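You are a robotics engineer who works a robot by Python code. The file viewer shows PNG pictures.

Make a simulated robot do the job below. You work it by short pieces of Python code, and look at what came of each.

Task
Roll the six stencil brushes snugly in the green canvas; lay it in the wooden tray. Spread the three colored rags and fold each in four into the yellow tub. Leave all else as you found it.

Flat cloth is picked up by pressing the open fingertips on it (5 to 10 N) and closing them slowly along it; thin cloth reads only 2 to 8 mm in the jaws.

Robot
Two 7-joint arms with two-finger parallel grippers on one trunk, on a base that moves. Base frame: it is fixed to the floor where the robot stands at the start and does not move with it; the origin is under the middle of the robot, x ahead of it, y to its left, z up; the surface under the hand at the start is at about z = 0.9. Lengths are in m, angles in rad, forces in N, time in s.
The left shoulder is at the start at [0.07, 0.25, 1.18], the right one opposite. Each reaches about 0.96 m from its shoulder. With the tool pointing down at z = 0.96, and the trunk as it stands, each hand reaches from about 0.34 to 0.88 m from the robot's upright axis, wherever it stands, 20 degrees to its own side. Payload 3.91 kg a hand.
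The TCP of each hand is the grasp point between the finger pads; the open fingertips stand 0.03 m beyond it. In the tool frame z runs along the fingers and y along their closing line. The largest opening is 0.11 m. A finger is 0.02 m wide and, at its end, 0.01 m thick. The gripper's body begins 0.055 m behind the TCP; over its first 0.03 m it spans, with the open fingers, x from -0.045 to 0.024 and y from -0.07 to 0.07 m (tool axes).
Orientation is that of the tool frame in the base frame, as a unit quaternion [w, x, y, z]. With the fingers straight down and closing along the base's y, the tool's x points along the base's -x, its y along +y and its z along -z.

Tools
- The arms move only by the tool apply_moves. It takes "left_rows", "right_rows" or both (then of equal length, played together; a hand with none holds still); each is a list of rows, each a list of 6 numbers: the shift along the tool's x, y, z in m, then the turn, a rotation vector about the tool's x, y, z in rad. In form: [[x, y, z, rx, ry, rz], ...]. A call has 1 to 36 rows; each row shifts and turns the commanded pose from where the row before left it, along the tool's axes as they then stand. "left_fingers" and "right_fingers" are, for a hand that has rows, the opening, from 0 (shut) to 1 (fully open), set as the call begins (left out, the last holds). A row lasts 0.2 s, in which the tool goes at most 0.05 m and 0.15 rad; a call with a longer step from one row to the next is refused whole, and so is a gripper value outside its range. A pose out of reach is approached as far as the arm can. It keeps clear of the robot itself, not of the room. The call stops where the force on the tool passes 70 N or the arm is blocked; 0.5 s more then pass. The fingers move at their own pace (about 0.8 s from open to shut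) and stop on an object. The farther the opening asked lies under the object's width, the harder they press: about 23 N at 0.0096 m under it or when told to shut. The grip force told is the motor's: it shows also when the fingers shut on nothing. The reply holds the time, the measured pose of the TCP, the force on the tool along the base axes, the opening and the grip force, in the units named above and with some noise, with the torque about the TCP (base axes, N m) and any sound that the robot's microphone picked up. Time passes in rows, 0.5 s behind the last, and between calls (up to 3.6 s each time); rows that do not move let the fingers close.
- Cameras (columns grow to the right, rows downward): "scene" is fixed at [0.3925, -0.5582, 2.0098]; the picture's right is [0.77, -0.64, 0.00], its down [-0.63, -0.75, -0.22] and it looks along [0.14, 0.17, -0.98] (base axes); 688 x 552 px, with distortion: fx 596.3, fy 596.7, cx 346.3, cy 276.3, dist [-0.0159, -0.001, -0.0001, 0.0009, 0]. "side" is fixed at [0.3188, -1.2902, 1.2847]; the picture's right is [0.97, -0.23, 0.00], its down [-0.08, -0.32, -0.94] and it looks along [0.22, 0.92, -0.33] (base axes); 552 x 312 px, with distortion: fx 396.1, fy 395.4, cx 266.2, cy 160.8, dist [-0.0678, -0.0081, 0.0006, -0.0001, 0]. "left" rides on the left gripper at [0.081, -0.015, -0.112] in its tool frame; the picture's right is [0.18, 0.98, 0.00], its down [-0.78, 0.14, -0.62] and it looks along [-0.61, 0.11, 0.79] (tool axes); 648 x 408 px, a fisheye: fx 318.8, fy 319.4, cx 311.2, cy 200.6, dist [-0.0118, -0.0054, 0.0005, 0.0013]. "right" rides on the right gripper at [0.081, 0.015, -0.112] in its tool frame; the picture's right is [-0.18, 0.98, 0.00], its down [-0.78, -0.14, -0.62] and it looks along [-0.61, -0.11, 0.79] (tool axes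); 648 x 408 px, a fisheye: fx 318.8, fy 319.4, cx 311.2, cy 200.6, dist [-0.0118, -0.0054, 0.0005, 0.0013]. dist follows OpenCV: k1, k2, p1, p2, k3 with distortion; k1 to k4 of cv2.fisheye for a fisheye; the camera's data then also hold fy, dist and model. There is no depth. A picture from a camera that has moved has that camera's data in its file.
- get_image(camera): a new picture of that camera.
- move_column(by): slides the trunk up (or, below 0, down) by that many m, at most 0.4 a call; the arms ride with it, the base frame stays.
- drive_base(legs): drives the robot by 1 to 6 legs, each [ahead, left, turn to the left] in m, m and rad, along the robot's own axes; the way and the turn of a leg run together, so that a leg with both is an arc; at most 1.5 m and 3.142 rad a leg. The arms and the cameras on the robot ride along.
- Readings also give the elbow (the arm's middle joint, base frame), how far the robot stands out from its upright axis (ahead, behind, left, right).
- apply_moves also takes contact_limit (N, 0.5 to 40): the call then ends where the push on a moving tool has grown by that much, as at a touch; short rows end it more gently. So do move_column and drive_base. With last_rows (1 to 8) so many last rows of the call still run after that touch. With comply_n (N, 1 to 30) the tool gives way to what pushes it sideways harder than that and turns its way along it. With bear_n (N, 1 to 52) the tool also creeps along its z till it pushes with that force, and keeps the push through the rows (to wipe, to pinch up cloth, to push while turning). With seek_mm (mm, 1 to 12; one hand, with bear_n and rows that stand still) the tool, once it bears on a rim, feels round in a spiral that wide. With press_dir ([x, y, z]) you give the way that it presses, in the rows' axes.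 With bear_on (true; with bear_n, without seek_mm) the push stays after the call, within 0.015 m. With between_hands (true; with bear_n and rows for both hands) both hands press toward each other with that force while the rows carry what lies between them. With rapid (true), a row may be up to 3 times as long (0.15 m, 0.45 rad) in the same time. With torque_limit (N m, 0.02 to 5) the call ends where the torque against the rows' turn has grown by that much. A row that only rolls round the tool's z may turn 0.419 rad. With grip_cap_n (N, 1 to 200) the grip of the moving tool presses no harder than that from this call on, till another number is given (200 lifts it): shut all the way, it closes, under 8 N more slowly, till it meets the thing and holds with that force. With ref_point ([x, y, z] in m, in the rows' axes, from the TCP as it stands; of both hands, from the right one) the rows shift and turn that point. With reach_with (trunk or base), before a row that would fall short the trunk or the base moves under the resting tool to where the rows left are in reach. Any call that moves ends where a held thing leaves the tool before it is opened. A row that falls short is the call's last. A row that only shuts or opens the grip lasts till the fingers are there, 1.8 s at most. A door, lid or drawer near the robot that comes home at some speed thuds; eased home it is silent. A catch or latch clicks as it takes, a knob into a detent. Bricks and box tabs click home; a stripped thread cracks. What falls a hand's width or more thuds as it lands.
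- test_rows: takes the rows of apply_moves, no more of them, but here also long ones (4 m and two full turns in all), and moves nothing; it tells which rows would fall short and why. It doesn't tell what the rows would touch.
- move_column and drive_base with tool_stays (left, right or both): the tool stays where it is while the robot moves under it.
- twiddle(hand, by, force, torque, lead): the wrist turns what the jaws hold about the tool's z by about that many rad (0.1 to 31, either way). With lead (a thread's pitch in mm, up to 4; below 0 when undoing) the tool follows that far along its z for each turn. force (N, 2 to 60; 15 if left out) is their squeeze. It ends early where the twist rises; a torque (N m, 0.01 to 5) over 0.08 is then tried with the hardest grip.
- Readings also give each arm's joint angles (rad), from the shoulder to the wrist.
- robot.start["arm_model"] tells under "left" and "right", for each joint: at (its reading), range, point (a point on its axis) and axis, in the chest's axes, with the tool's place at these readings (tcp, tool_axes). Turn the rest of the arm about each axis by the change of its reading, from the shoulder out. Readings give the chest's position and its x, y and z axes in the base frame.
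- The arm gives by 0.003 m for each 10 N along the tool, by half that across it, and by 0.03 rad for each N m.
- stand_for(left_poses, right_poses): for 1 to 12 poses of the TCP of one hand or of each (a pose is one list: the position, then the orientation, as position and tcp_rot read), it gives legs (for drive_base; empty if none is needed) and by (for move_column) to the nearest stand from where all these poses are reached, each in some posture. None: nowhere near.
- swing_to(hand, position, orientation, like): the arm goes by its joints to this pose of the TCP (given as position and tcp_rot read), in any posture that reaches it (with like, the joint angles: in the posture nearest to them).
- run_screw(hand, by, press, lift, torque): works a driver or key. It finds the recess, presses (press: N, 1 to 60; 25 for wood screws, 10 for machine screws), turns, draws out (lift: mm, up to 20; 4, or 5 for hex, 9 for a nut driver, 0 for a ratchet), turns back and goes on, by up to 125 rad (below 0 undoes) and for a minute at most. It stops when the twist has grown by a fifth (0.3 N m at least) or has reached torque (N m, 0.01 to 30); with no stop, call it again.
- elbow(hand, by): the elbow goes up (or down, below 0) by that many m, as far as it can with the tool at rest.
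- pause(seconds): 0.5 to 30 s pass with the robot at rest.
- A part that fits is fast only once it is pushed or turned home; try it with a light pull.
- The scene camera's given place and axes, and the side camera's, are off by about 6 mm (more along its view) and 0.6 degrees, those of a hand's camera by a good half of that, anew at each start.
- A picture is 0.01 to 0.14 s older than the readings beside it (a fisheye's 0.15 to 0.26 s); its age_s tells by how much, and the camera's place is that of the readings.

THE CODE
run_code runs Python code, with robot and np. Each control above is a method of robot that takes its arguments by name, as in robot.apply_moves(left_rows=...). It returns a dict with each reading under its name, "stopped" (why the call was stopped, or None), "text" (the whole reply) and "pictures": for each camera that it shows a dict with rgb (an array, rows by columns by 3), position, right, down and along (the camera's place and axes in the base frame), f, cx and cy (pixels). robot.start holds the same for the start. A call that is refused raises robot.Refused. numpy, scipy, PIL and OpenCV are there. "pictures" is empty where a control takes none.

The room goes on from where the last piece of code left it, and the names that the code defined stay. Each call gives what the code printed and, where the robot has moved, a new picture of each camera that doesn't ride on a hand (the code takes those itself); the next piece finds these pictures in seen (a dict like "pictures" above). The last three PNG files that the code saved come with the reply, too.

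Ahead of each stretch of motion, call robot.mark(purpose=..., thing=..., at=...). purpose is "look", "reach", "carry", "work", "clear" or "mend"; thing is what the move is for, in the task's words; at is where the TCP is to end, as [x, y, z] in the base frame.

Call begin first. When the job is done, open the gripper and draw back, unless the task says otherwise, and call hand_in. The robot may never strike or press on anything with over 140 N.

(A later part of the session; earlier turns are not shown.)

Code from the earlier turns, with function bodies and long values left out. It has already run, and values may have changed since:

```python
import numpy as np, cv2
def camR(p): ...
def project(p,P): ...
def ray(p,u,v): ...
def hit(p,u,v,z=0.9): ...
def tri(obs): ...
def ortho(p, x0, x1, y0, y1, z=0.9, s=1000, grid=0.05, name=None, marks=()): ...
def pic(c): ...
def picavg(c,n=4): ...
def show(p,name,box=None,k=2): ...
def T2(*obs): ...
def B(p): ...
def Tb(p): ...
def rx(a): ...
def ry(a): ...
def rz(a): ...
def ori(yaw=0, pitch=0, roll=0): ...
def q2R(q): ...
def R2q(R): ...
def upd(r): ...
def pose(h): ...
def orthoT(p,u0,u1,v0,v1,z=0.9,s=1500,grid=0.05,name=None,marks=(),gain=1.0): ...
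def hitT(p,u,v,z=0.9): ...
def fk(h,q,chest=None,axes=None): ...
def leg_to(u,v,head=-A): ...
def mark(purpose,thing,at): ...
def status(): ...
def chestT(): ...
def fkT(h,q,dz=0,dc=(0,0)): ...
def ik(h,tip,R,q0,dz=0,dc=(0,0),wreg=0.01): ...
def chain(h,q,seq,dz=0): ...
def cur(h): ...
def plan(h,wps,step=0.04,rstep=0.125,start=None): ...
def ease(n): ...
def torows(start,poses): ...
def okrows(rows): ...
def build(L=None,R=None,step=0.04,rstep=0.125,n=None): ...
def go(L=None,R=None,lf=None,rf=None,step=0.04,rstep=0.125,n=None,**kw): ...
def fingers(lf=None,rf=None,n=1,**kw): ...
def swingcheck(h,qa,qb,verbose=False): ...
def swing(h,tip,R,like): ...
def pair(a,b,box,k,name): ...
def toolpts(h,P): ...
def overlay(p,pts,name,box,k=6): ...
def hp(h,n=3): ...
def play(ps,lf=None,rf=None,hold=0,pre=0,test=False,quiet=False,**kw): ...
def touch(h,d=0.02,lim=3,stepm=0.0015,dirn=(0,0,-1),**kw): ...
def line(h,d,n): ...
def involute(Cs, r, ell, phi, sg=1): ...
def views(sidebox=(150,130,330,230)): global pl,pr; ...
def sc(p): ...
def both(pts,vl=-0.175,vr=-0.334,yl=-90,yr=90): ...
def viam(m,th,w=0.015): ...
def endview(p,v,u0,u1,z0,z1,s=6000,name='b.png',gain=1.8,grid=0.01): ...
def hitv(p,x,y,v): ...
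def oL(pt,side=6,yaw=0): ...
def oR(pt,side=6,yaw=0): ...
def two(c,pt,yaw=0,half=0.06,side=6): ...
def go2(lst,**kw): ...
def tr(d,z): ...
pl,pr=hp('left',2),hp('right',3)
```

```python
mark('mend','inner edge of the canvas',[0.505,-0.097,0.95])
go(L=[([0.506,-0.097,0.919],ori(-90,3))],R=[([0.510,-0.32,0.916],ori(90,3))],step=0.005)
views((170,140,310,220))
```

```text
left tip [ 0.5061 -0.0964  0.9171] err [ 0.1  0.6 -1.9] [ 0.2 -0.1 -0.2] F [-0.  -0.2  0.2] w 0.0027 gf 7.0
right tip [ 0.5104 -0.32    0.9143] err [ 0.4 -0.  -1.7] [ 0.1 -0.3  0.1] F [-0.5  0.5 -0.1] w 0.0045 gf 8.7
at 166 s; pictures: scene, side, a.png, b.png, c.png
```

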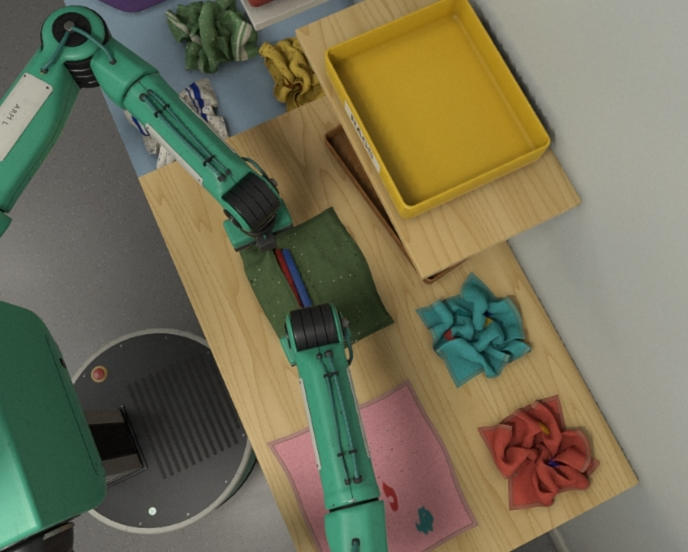

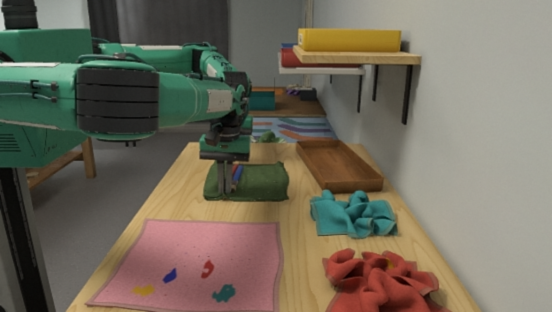

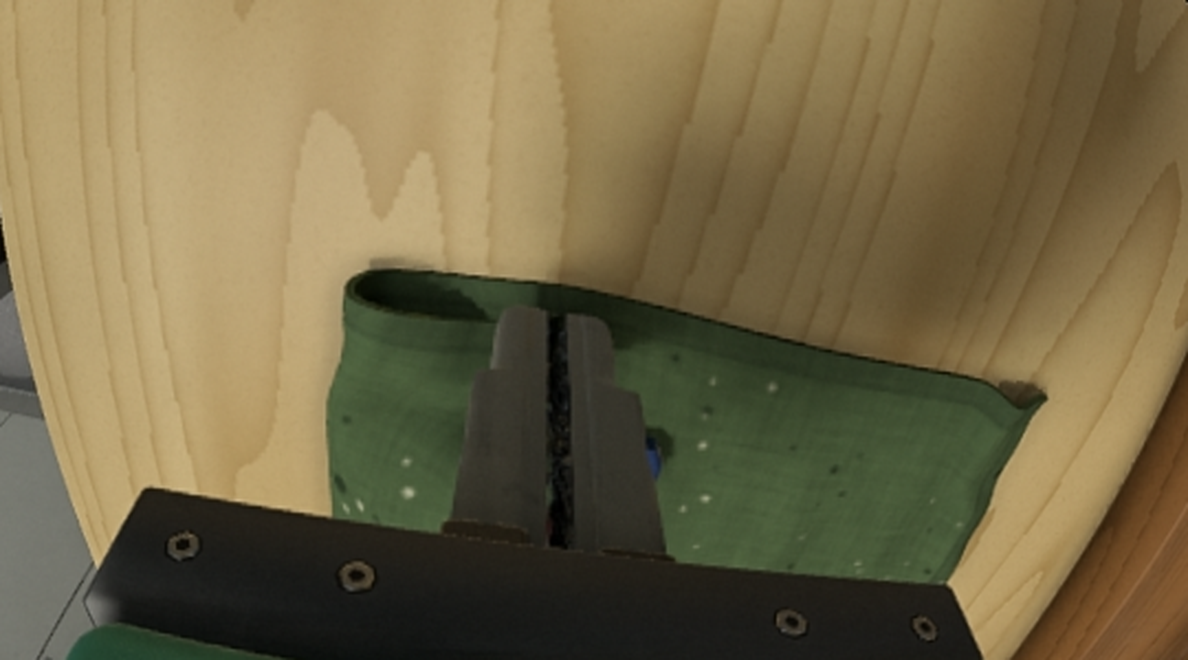

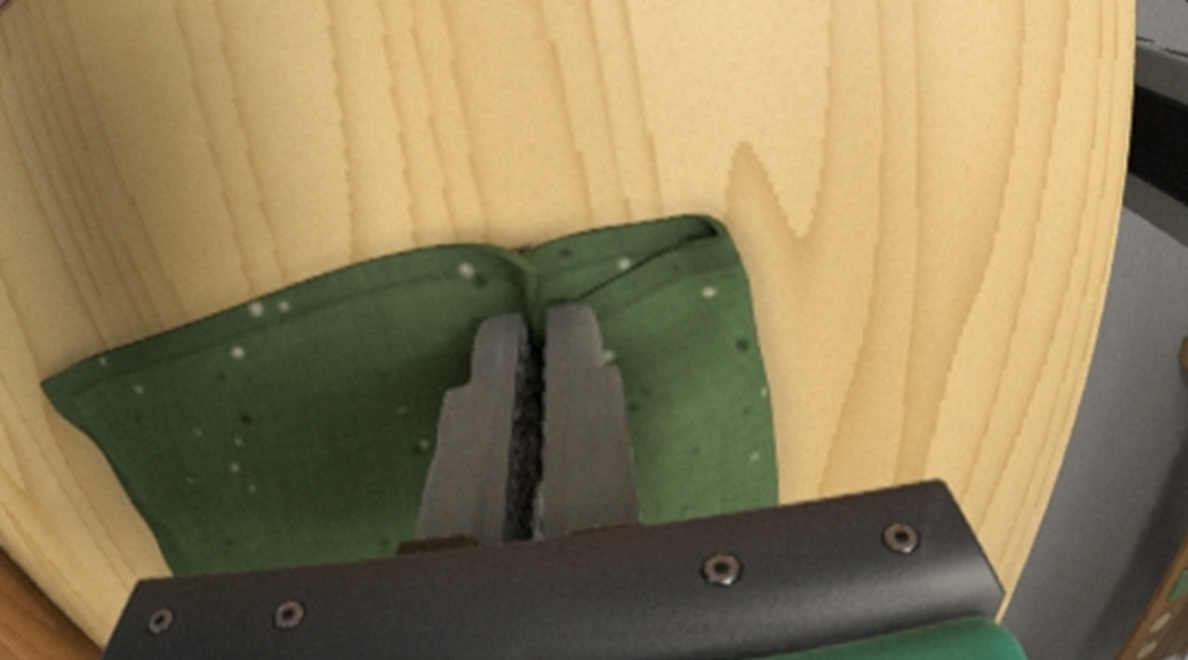

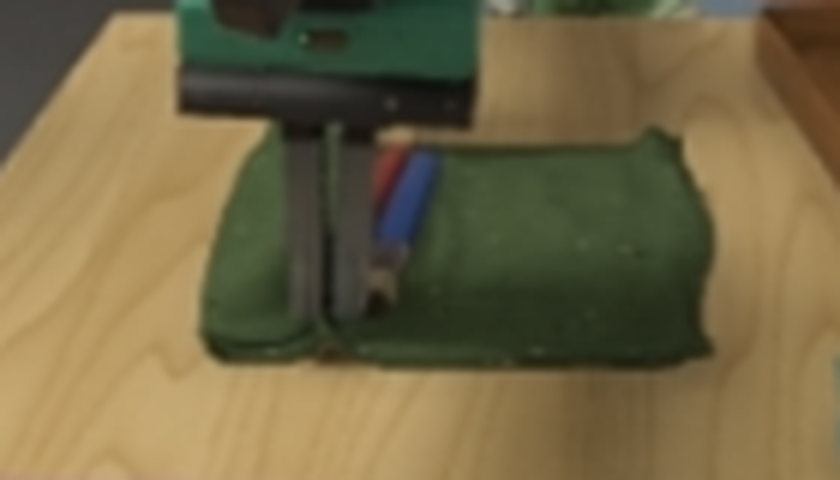

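```python
fingers(rf=0.0125,n=2)
pr=hp('right',3);show(pr,'a.png',(180,40,460,260),4)
show(picavg('side',6),'c.png',(190,160,260,210),16)
```

```text
right tip [ 0.5104 -0.3194  0.9144] err [0.  0.6 0.1] [-0.1  0.1  0. ] F [-0.6  0.2  0.3] w 0.0125 gf 0.0
at 167 s; pictures: scene, side, a.png, c.png
```

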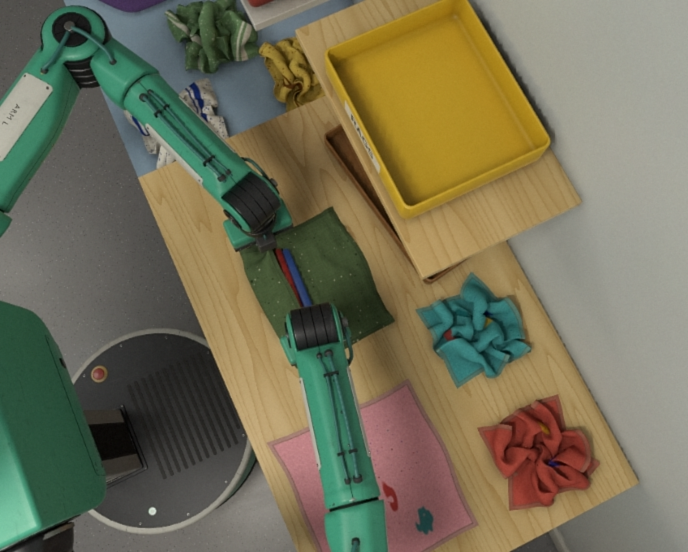

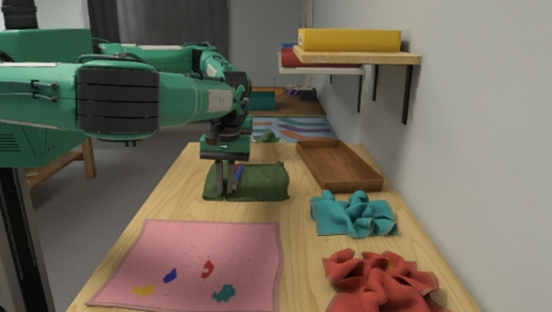

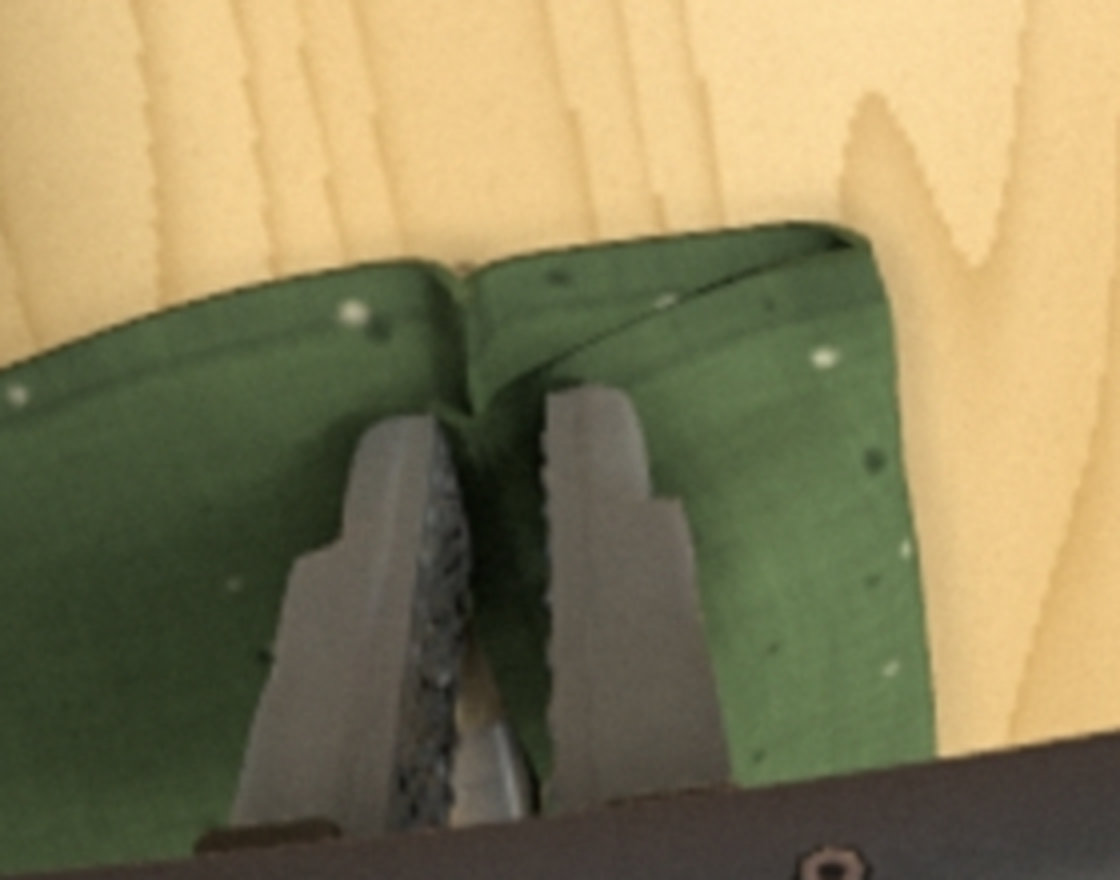

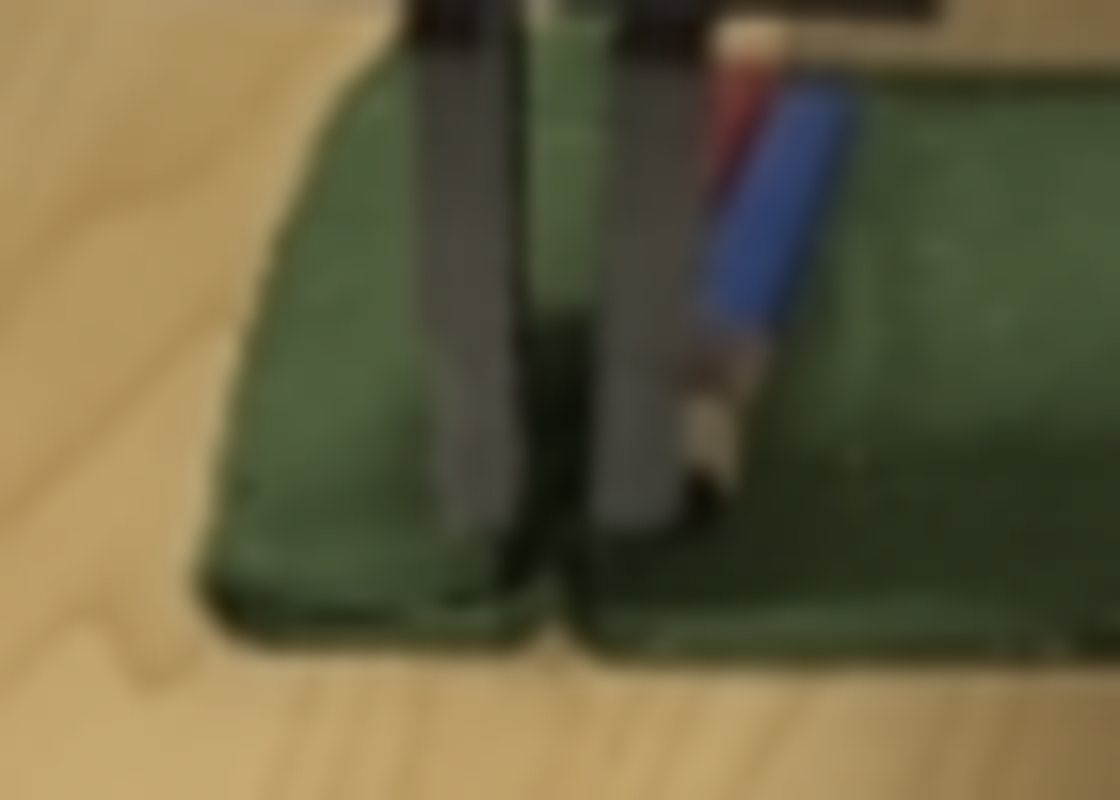

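```python
import inspect
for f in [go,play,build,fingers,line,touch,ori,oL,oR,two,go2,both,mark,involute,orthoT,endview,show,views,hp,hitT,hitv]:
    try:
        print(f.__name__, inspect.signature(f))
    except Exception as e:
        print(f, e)
status()
pl=hp('left',2); pr=hp('right',2)
show(pl,'a.png',(0,0,648,408),1.6); show(pr,'b.png',(0,0,648,408),1.6)
ps=sc(picavg('scene',3))
orthoT(ps,0.35,0.75,-0.45,0.05,0.91,2000,0.05,'c.png',1.3)
```

```text
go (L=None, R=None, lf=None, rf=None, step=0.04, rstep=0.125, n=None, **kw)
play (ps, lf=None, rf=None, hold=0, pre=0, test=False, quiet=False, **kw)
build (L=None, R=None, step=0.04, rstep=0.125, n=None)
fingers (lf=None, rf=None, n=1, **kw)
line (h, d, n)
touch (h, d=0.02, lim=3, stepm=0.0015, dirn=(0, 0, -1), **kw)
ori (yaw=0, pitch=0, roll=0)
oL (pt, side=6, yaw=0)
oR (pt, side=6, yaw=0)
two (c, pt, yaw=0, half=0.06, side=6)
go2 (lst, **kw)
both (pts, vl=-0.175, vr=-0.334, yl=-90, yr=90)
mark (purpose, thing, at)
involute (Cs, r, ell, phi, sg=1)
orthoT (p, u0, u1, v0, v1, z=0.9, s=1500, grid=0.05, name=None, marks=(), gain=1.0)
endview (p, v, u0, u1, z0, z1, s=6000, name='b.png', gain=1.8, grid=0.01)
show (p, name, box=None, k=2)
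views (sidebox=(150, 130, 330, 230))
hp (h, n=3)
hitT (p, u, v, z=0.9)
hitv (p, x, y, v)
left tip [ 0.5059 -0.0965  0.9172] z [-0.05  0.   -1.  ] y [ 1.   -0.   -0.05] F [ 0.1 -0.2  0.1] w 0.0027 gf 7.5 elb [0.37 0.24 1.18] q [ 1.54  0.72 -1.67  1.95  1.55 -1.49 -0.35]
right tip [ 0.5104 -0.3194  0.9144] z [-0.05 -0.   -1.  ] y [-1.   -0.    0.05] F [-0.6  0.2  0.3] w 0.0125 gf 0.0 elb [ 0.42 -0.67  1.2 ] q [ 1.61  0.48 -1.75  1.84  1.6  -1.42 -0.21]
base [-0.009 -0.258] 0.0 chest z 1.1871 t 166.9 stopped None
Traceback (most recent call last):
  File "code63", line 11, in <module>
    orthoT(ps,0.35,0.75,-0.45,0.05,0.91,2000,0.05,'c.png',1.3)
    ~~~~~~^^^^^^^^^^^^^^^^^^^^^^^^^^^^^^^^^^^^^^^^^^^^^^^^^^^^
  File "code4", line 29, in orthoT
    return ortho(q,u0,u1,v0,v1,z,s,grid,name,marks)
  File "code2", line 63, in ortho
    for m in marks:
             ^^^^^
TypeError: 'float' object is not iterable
at 167 s; pictures: a.png, b.png
```

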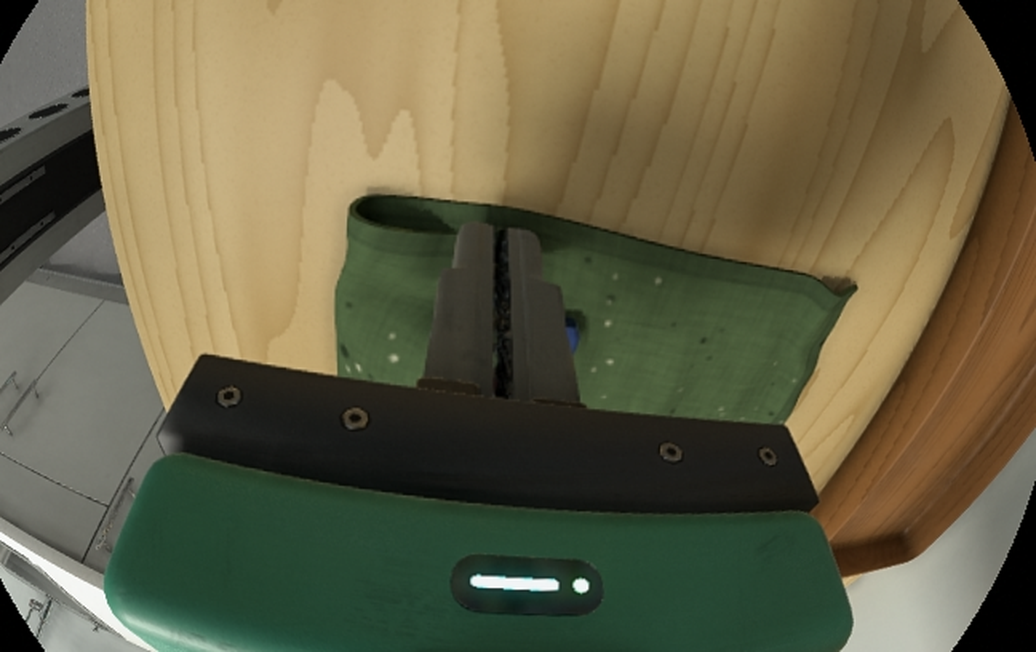

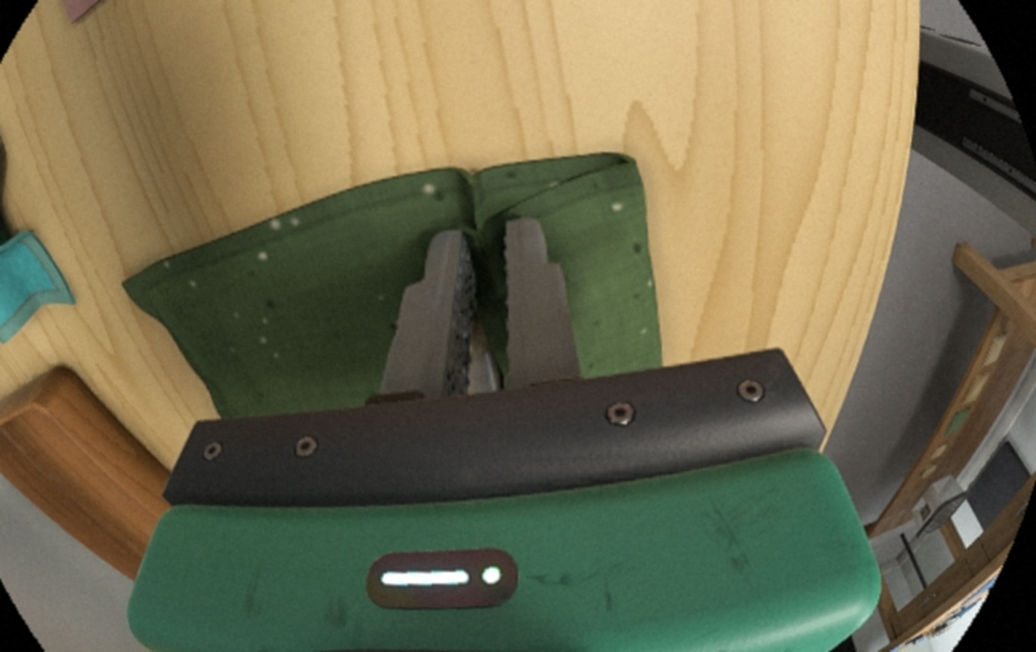

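```python
ps=sc(picavg('scene',3))
orthoT(ps,0.35,0.75,-0.45,0.05,0.91,2000,0.05,'c.png',gain=1.3)
sd=picavg('side',4)
endview(sd,-0.34,0.40,0.70,0.88,0.99,s=4000,name='b.png')
pr=hp('right',4)
show(pr,'a.png',(220,70,420,260),5)
```

```text
at 167 s; pictures: c.png, b.png, a.png
```

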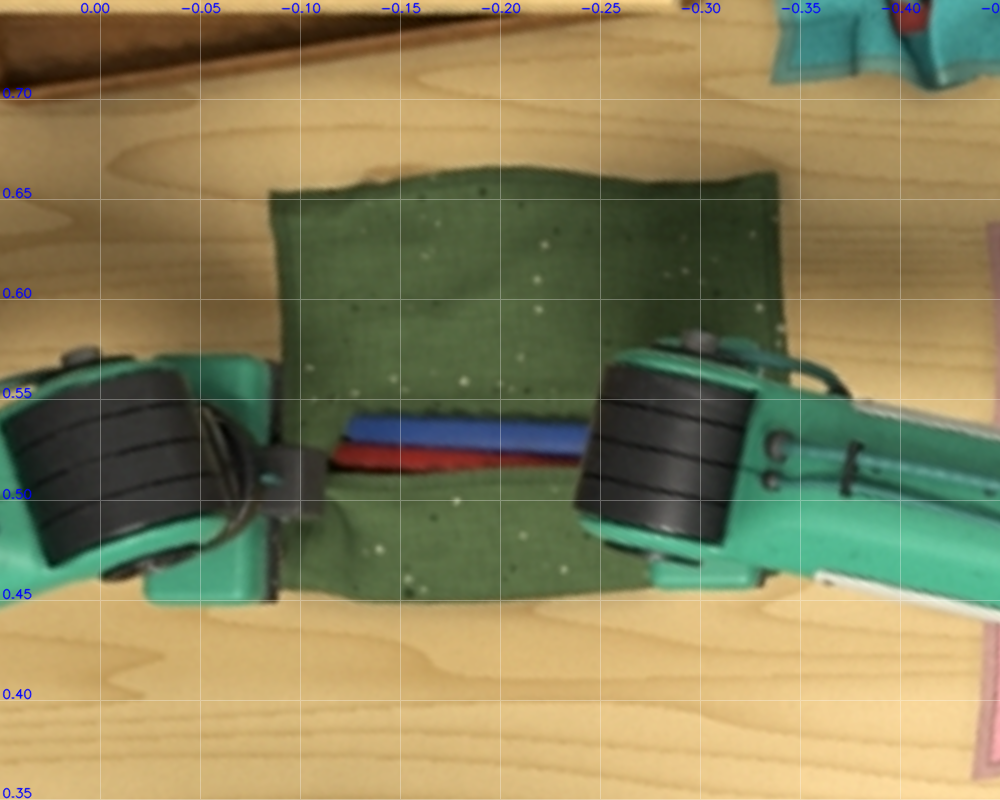

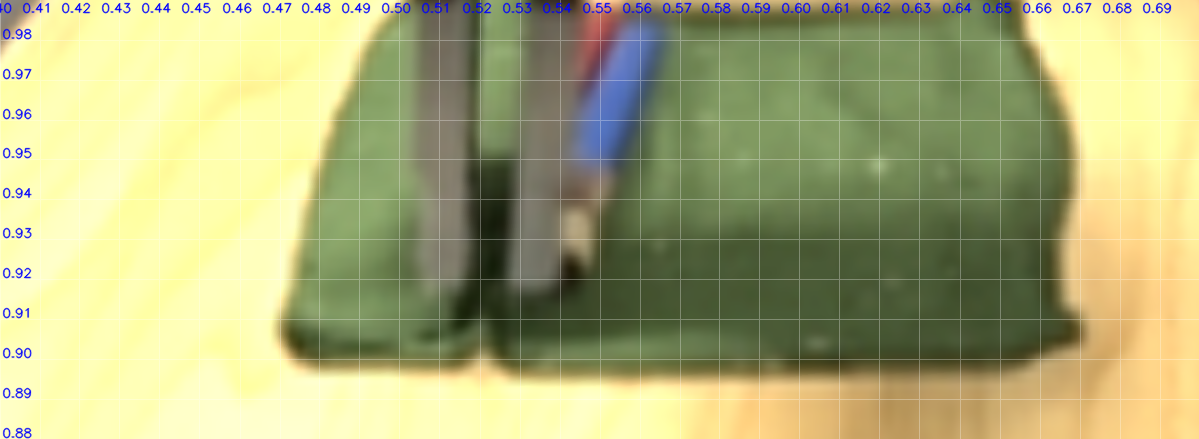

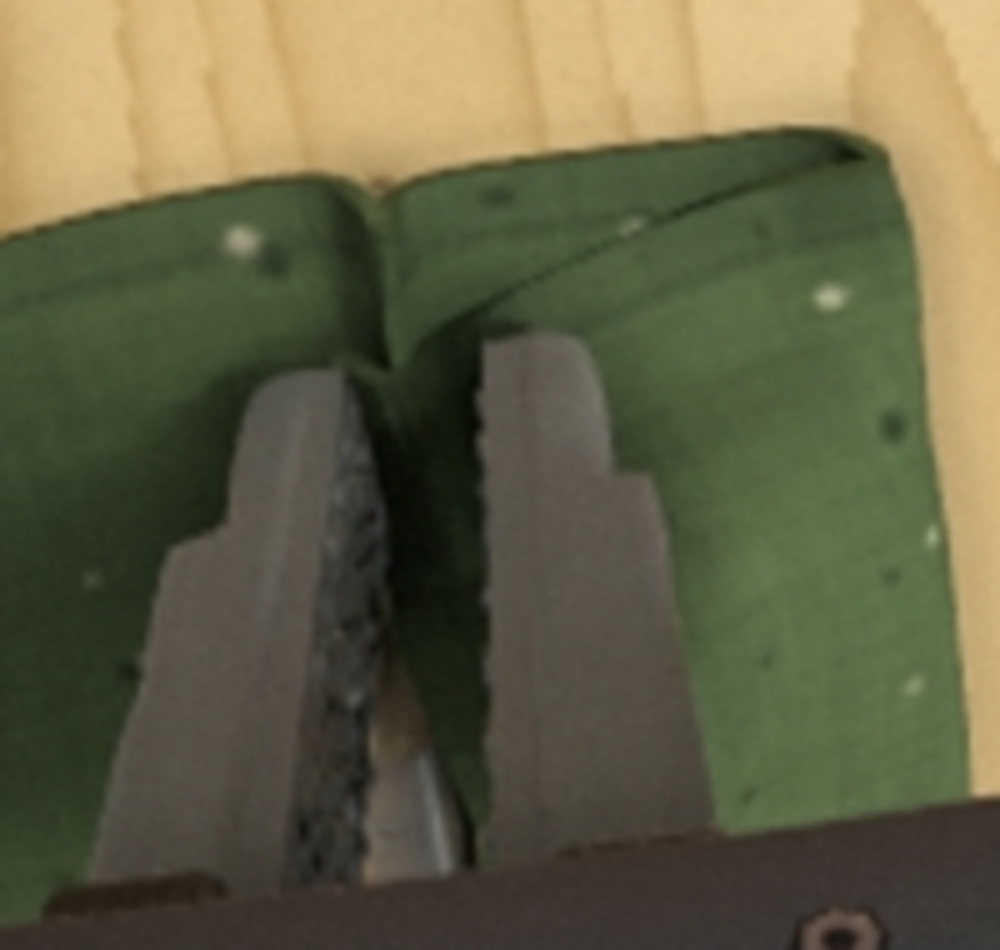

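```python
mark('mend','green canvas near flap, right corner',(0.507,-0.319,0.9105))
go(R=[(np.array([0.508,-0.319,0.9108]),ori(90,3))],n=2)
r=play({'right':line('right',[0.002,0,0],4)},rf=0,grip_cap_n=7.5,hold=2)
pr=hp('right',4)
show(pr,'a.png',(220,70,420,260),5)
sd=picavg('side',4)
endview(sd,-0.34,0.40,0.70,0.88,0.99,s=4000,name='b.png')
```

```text
right tip [ 0.5077 -0.3192  0.9108] err [-0.3 -0.2  0. ] [ 0.2  0.3 -0.4] F [-0.4  0.1  0.2] w 0.0125 gf 0.1
right tip [ 0.5094 -0.3196  0.9108] err [-0.3 -0.4 -0.1] [-0.2  0.   0.1] F [-0.3  0.5  0.5] w 0.0029 gf 7.8
at 170 s; pictures: scene, side, a.png, b.png
```

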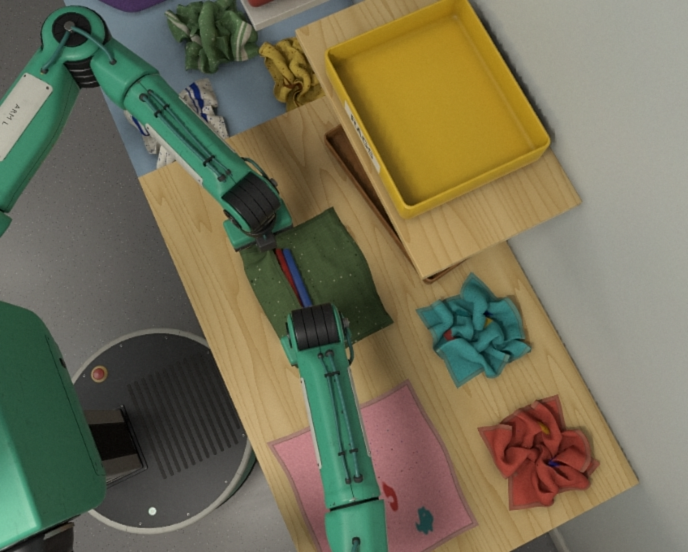

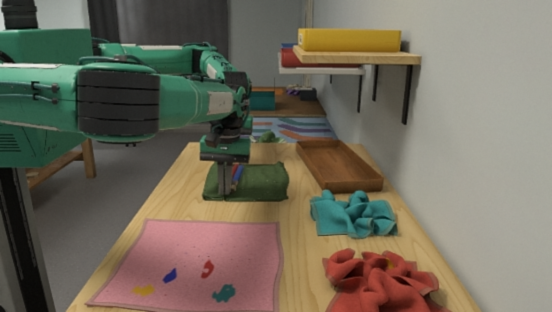

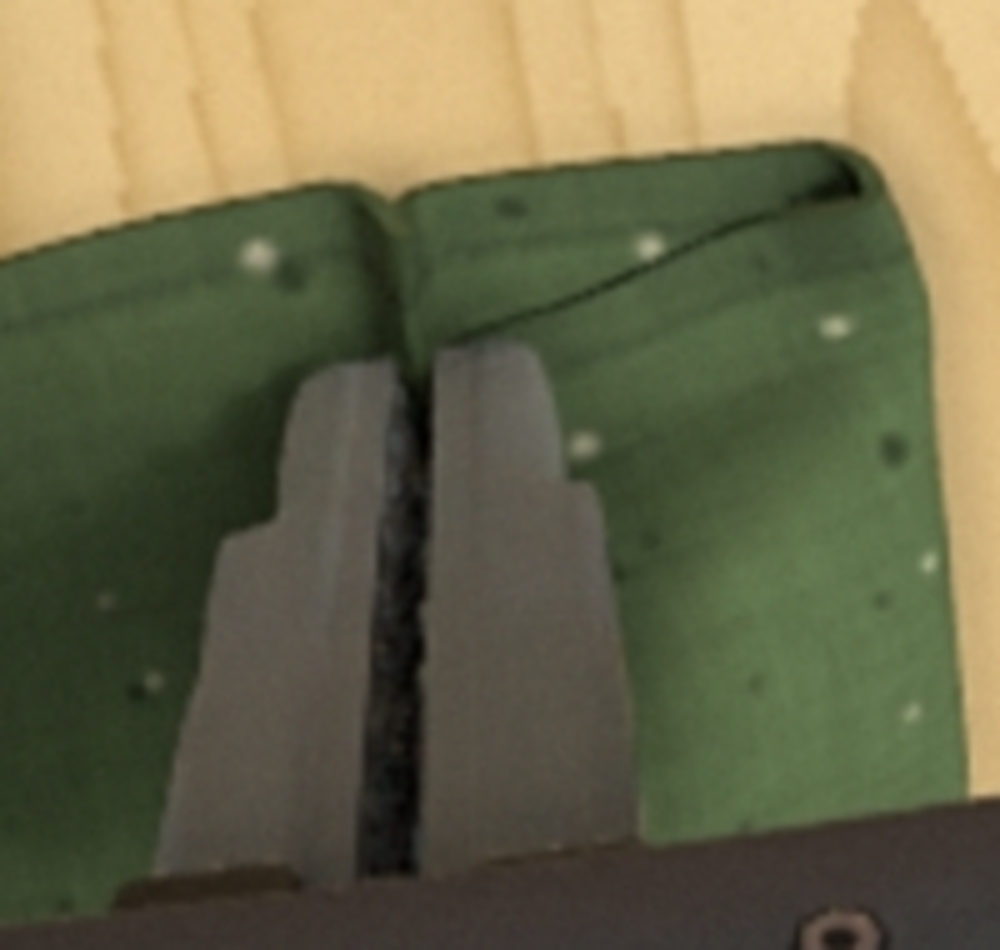

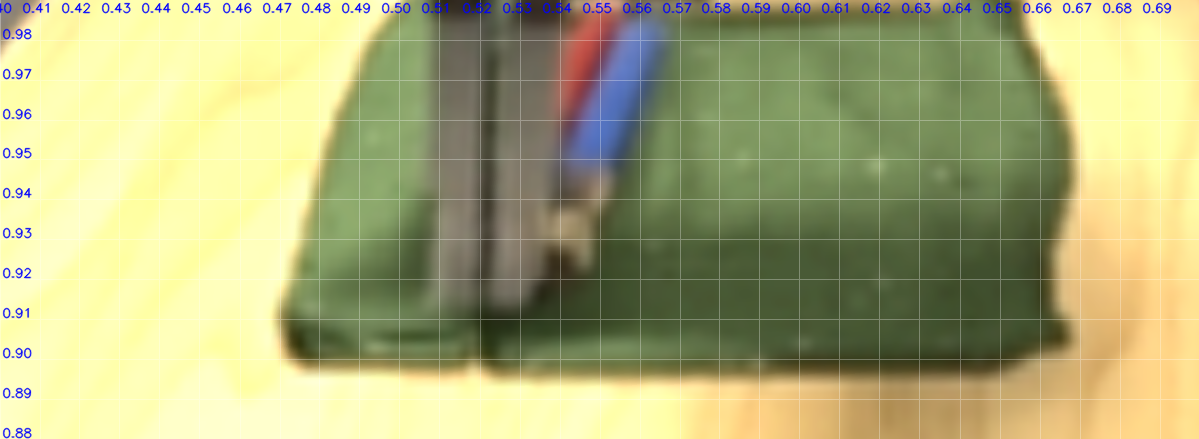

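```python
mark('work','green canvas near flap, drawn over the brushes',(0.495,-0.318,0.944))
go(L=[(np.array([0.498,-0.097,0.946]),ori(-90,3))],R=[(np.array([0.495,-0.319,0.943]),ori(90,3))],n=4,lf=0,rf=0,grip_cap_n=14)
pl=hp('left',3); pr=hp('right',3)
show(pl,'a.png',(160,60,460,260),3.4); show(pr,'c.png',(160,60,460,260),3.4)
sd=picavg('side',4)
endview(sd,-0.34,0.40,0.70,0.88,0.99,s=4000,name='b.png')
```

```text
left tip [ 0.4986 -0.0969  0.9465] err [0.6 0.1 0.5] [-0.2  0.1  0.3] F [-0.1 -0.2 -0.3] w 0.0026 gf 13.1
right tip [ 0.4959 -0.3187  0.9427] err [ 0.9  0.3 -0.3] [-0.2  0.1  0.2] F [-0.5  0.8 -0.6] w 0.0026 gf 13.1
at 171 s; pictures: scene, side, a.png, c.png, b.png
```

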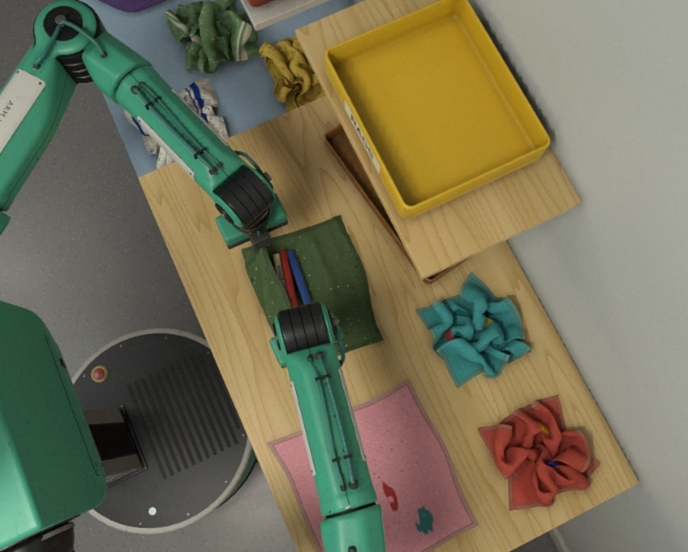

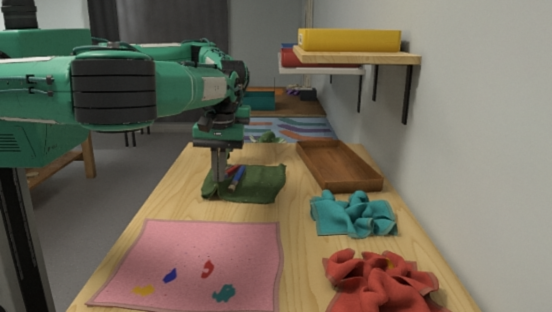

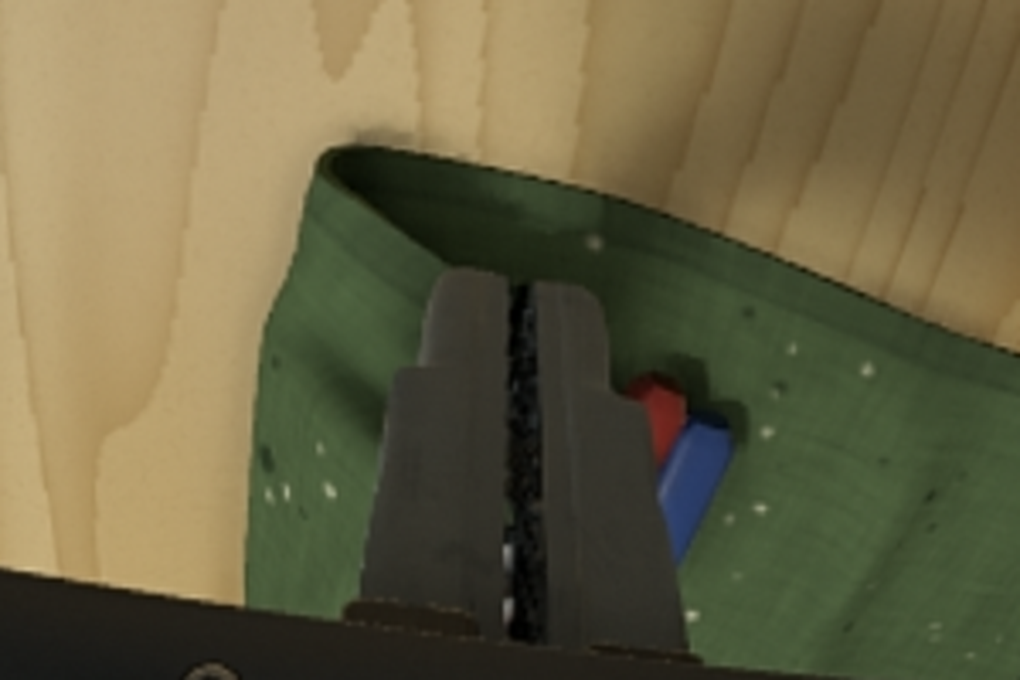

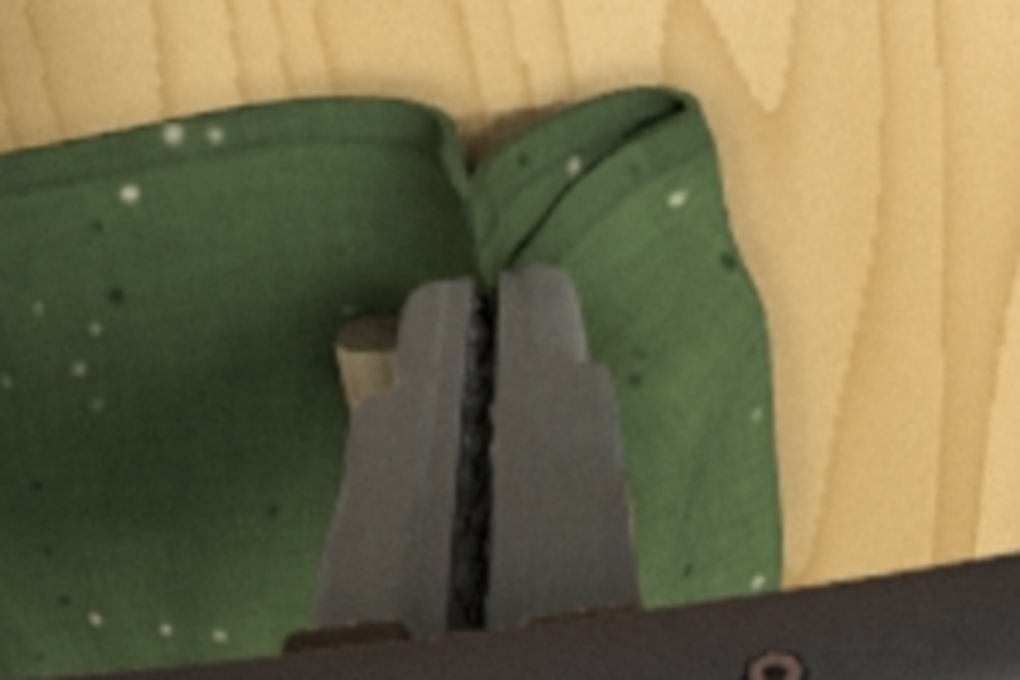

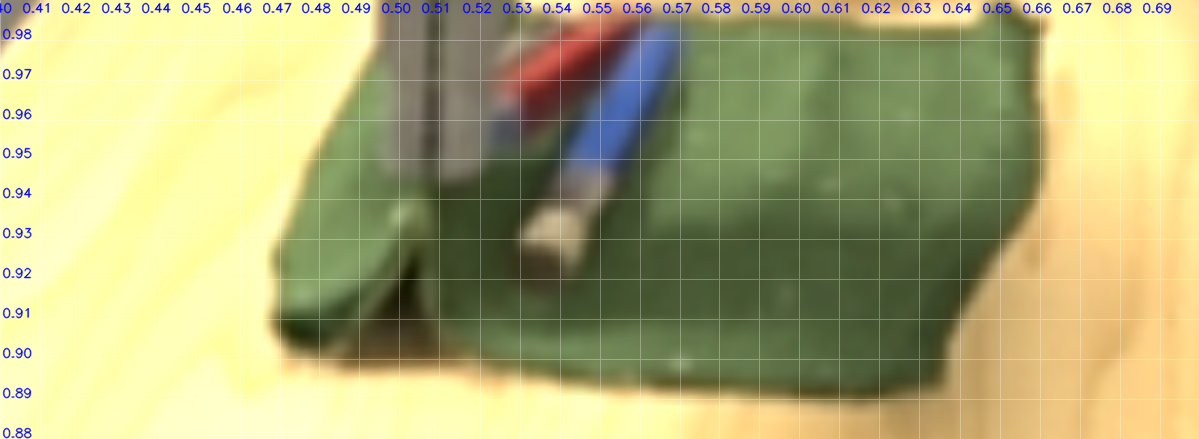

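```python
mark('mend','green canvas, pleat in the base layer',(0.508,-0.324,0.92))
go(R=[(np.array([0.506,-0.324,0.916]),ori(90,3))],n=4)
go(R=[(np.array([0.515,-0.326,0.924]),ori(90,10))],n=3,rf=0.03,pre=1)
pl=hp('left',3); pr=hp('right',3)
show(pl,'a.png',(160,60,460,260),3.4); show(pr,'c.png',(130,40,460,260),3.2)
sd=picavg('side',4)
endview(sd,-0.34,0.40,0.70,0.88,0.99,s=4000,name='b.png')
```

```text
right tip [ 0.5056 -0.3241  0.9157] err [-0.4 -0.1 -0.3] [ 0.2  0.  -0.3] F [-0.4  0.4  0.6] w 0.0026 gf 13.5
right tip [ 0.5151 -0.3257  0.9245] err [0.1 0.3 0.5] [ 0.2 -0.3 -0. ] F [-0.6  0.6  0.2] w 0.0296 gf 0.1
at 173 s; pictures: scene, side, a.png, c.png, b.png
```

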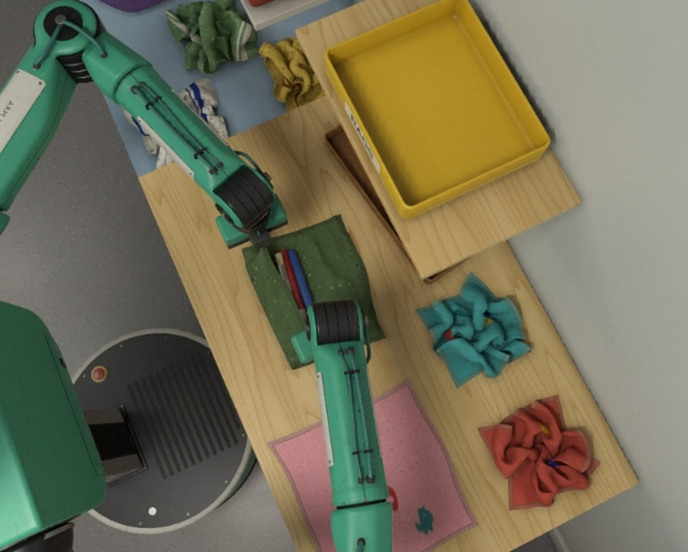

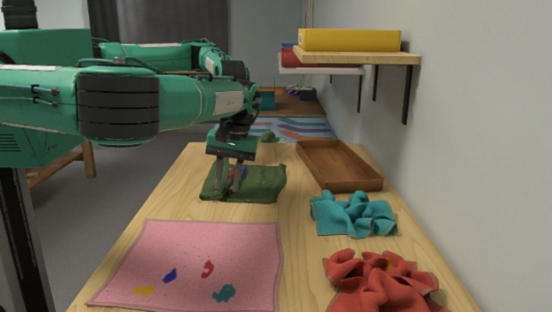

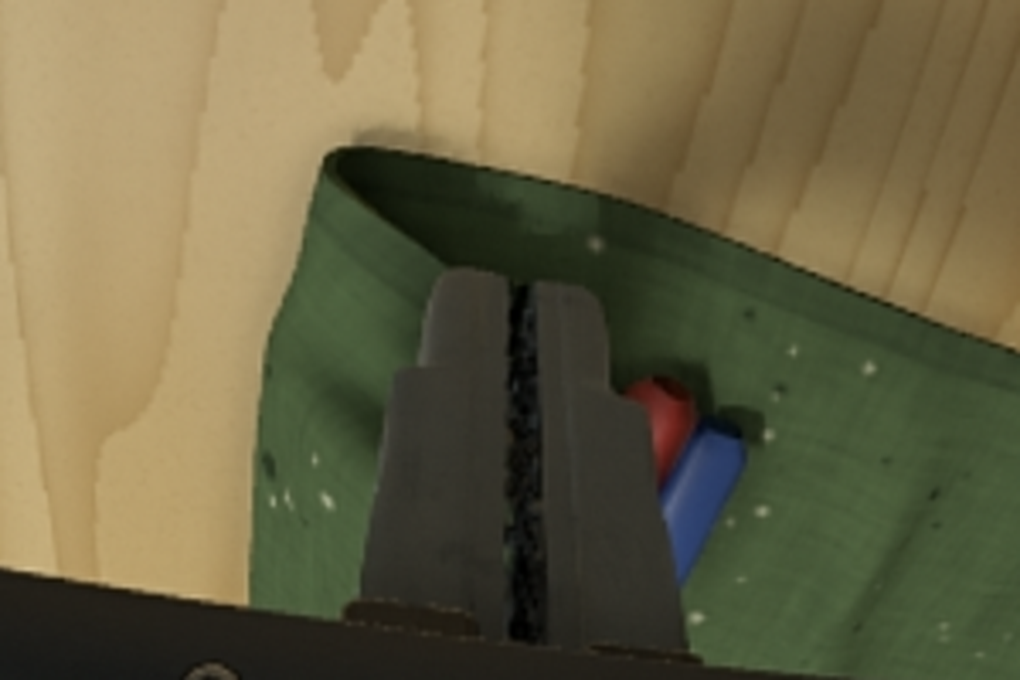

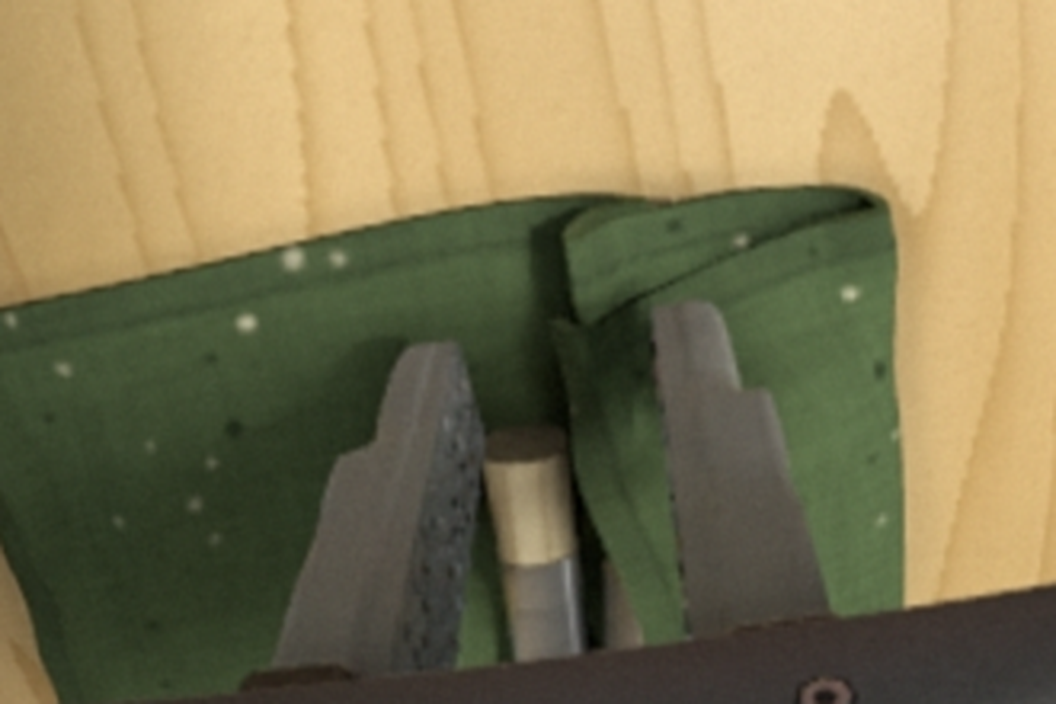

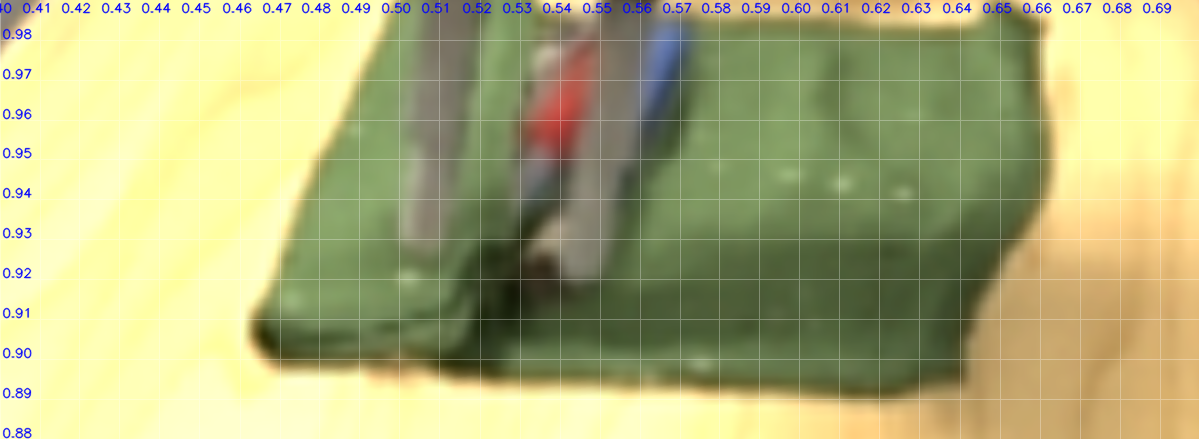

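```python
def px(x,y,k=3.2,o=(130,40)): return (o[0]+x/k,o[1]+y/k)
for nm,(x,y),z in [('edge front',(290,243),0.902),('edge',(480,205),0.902),('edge far',(5,305),0.902),('pleat',(565,238),0.908),('flap corner',(555,320),0.92),('blue end',(528,445),0.912),('fold',(885,200),0.908)]:
    print(nm,np.round(hitT(pr,*px(x,y),z),4))
ps=sc(picavg('scene',3))
orthoT(ps,0.38,0.70,-0.40,-0.02,0.915,2600,0.02,'c.png',gain=1.4)
```

```text
edge front [ 0.5552 -0.3507  0.902 ]
edge [ 0.5224 -0.3484  0.902 ]
edge far [ 0.6089 -0.3564  0.902 ]
pleat [ 0.51   -0.3413  0.908 ]
flap corner [ 0.5152 -0.3328  0.92  ]
blue end [ 0.5242 -0.3055  0.912 ]
fold [ 0.452  -0.3362  0.908 ]
at 173 s; pictures: c.png
```

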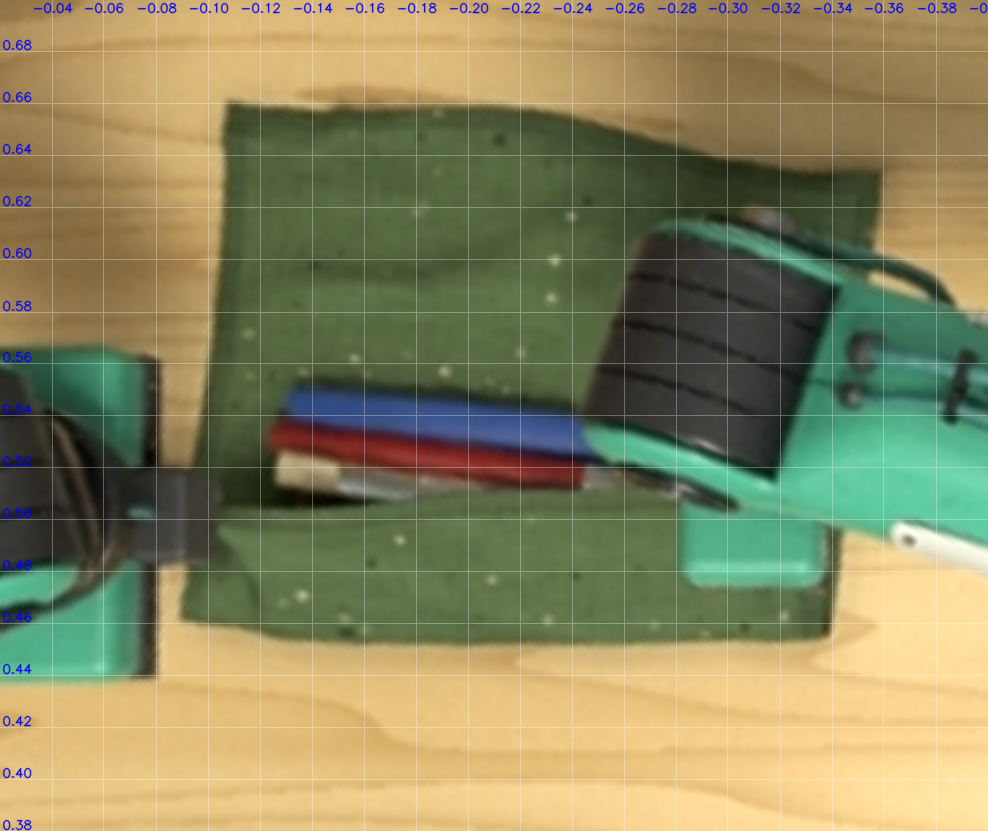

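```python
mark('mend','green canvas, smoothing out the pleat',(0.585,-0.326,0.9015))
go(R=[(np.array([0.556,-0.332,0.914]),ori(90,2)),(np.array([0.558,-0.332,0.9035]),ori(90,0))])
r=play({'right':[cur('right')]*2},bear_n=3)
r=play({'right':line('right',[0.028,0.005,0],4)},bear_n=3)
p=pose('right')[0]
mark('work','green canvas near flap, turned back',(0.41,-0.095,0.95))
go(L=[(np.array([0.478,-0.096,0.963]),ori(-90,0)),(np.array([0.449,-0.094,0.970]),ori(-90,-3)),(np.array([0.422,-0.093,0.960]),ori(-90,-6)),(np.array([0.402,-0.092,0.940]),ori(-90,-8))],
   R=[(p+[0,0,0.015],ori(90,0)),(p+[-0.005,0,0.035],ori(90,0)),(p+[-0.015,0.005,0.055],ori(90,0)),(p+[-0.03,0.01,0.07],ori(90,0))],step=0.02)
pl=hp('left',3); pr=hp('right',3)
show(pr,'a.png',(130,40,520,260),2.6)
ps=sc(picavg('scene',3))
orthoT(ps,0.36,0.70,-0.40,-0.02,0.915,2600,0.02,'c.png',gain=1.4)
sd=picavg('side',4)
endview(sd,-0.34,0.38,0.68,0.88,1.02,s=4000,name='b.png')
```

```text
right tip [ 0.5588 -0.332   0.9035] err [ 0.8 -0.   0. ] [-0.2  0.1  0.1] F [-0.6 -0.1  0.3] w 0.0296 gf 0.0
right tip [ 0.558  -0.332   0.9016] err [-0.8 -0.  -1.9] [0. 0. 0.] F [-0.1 -0.   1.3] w 0.0294 gf 0.0
right tip [ 0.5856 -0.3269  0.9015] err [-0.4  0.1 -0.1] [-0.   0.3 -0. ] F [-1.5 -0.3  3.3] w 0.0296 gf 0.0
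left tip [ 0.402  -0.0919  0.9392] err [-0.   0.1 -0.8] [0.  0.2 0. ] F [-0.  -0.2  0.1] w 0.0026 gf 13.5
right tip [ 0.5554 -0.3169  0.9699] err [-0.2  0.  -1.6] [-0.1 -0.2  0.1] F [-0.6 -0.2  0.2] w 0.0296 gf 0.1
at 178 s; pictures: scene, side, a.png, c.png, b.png
```

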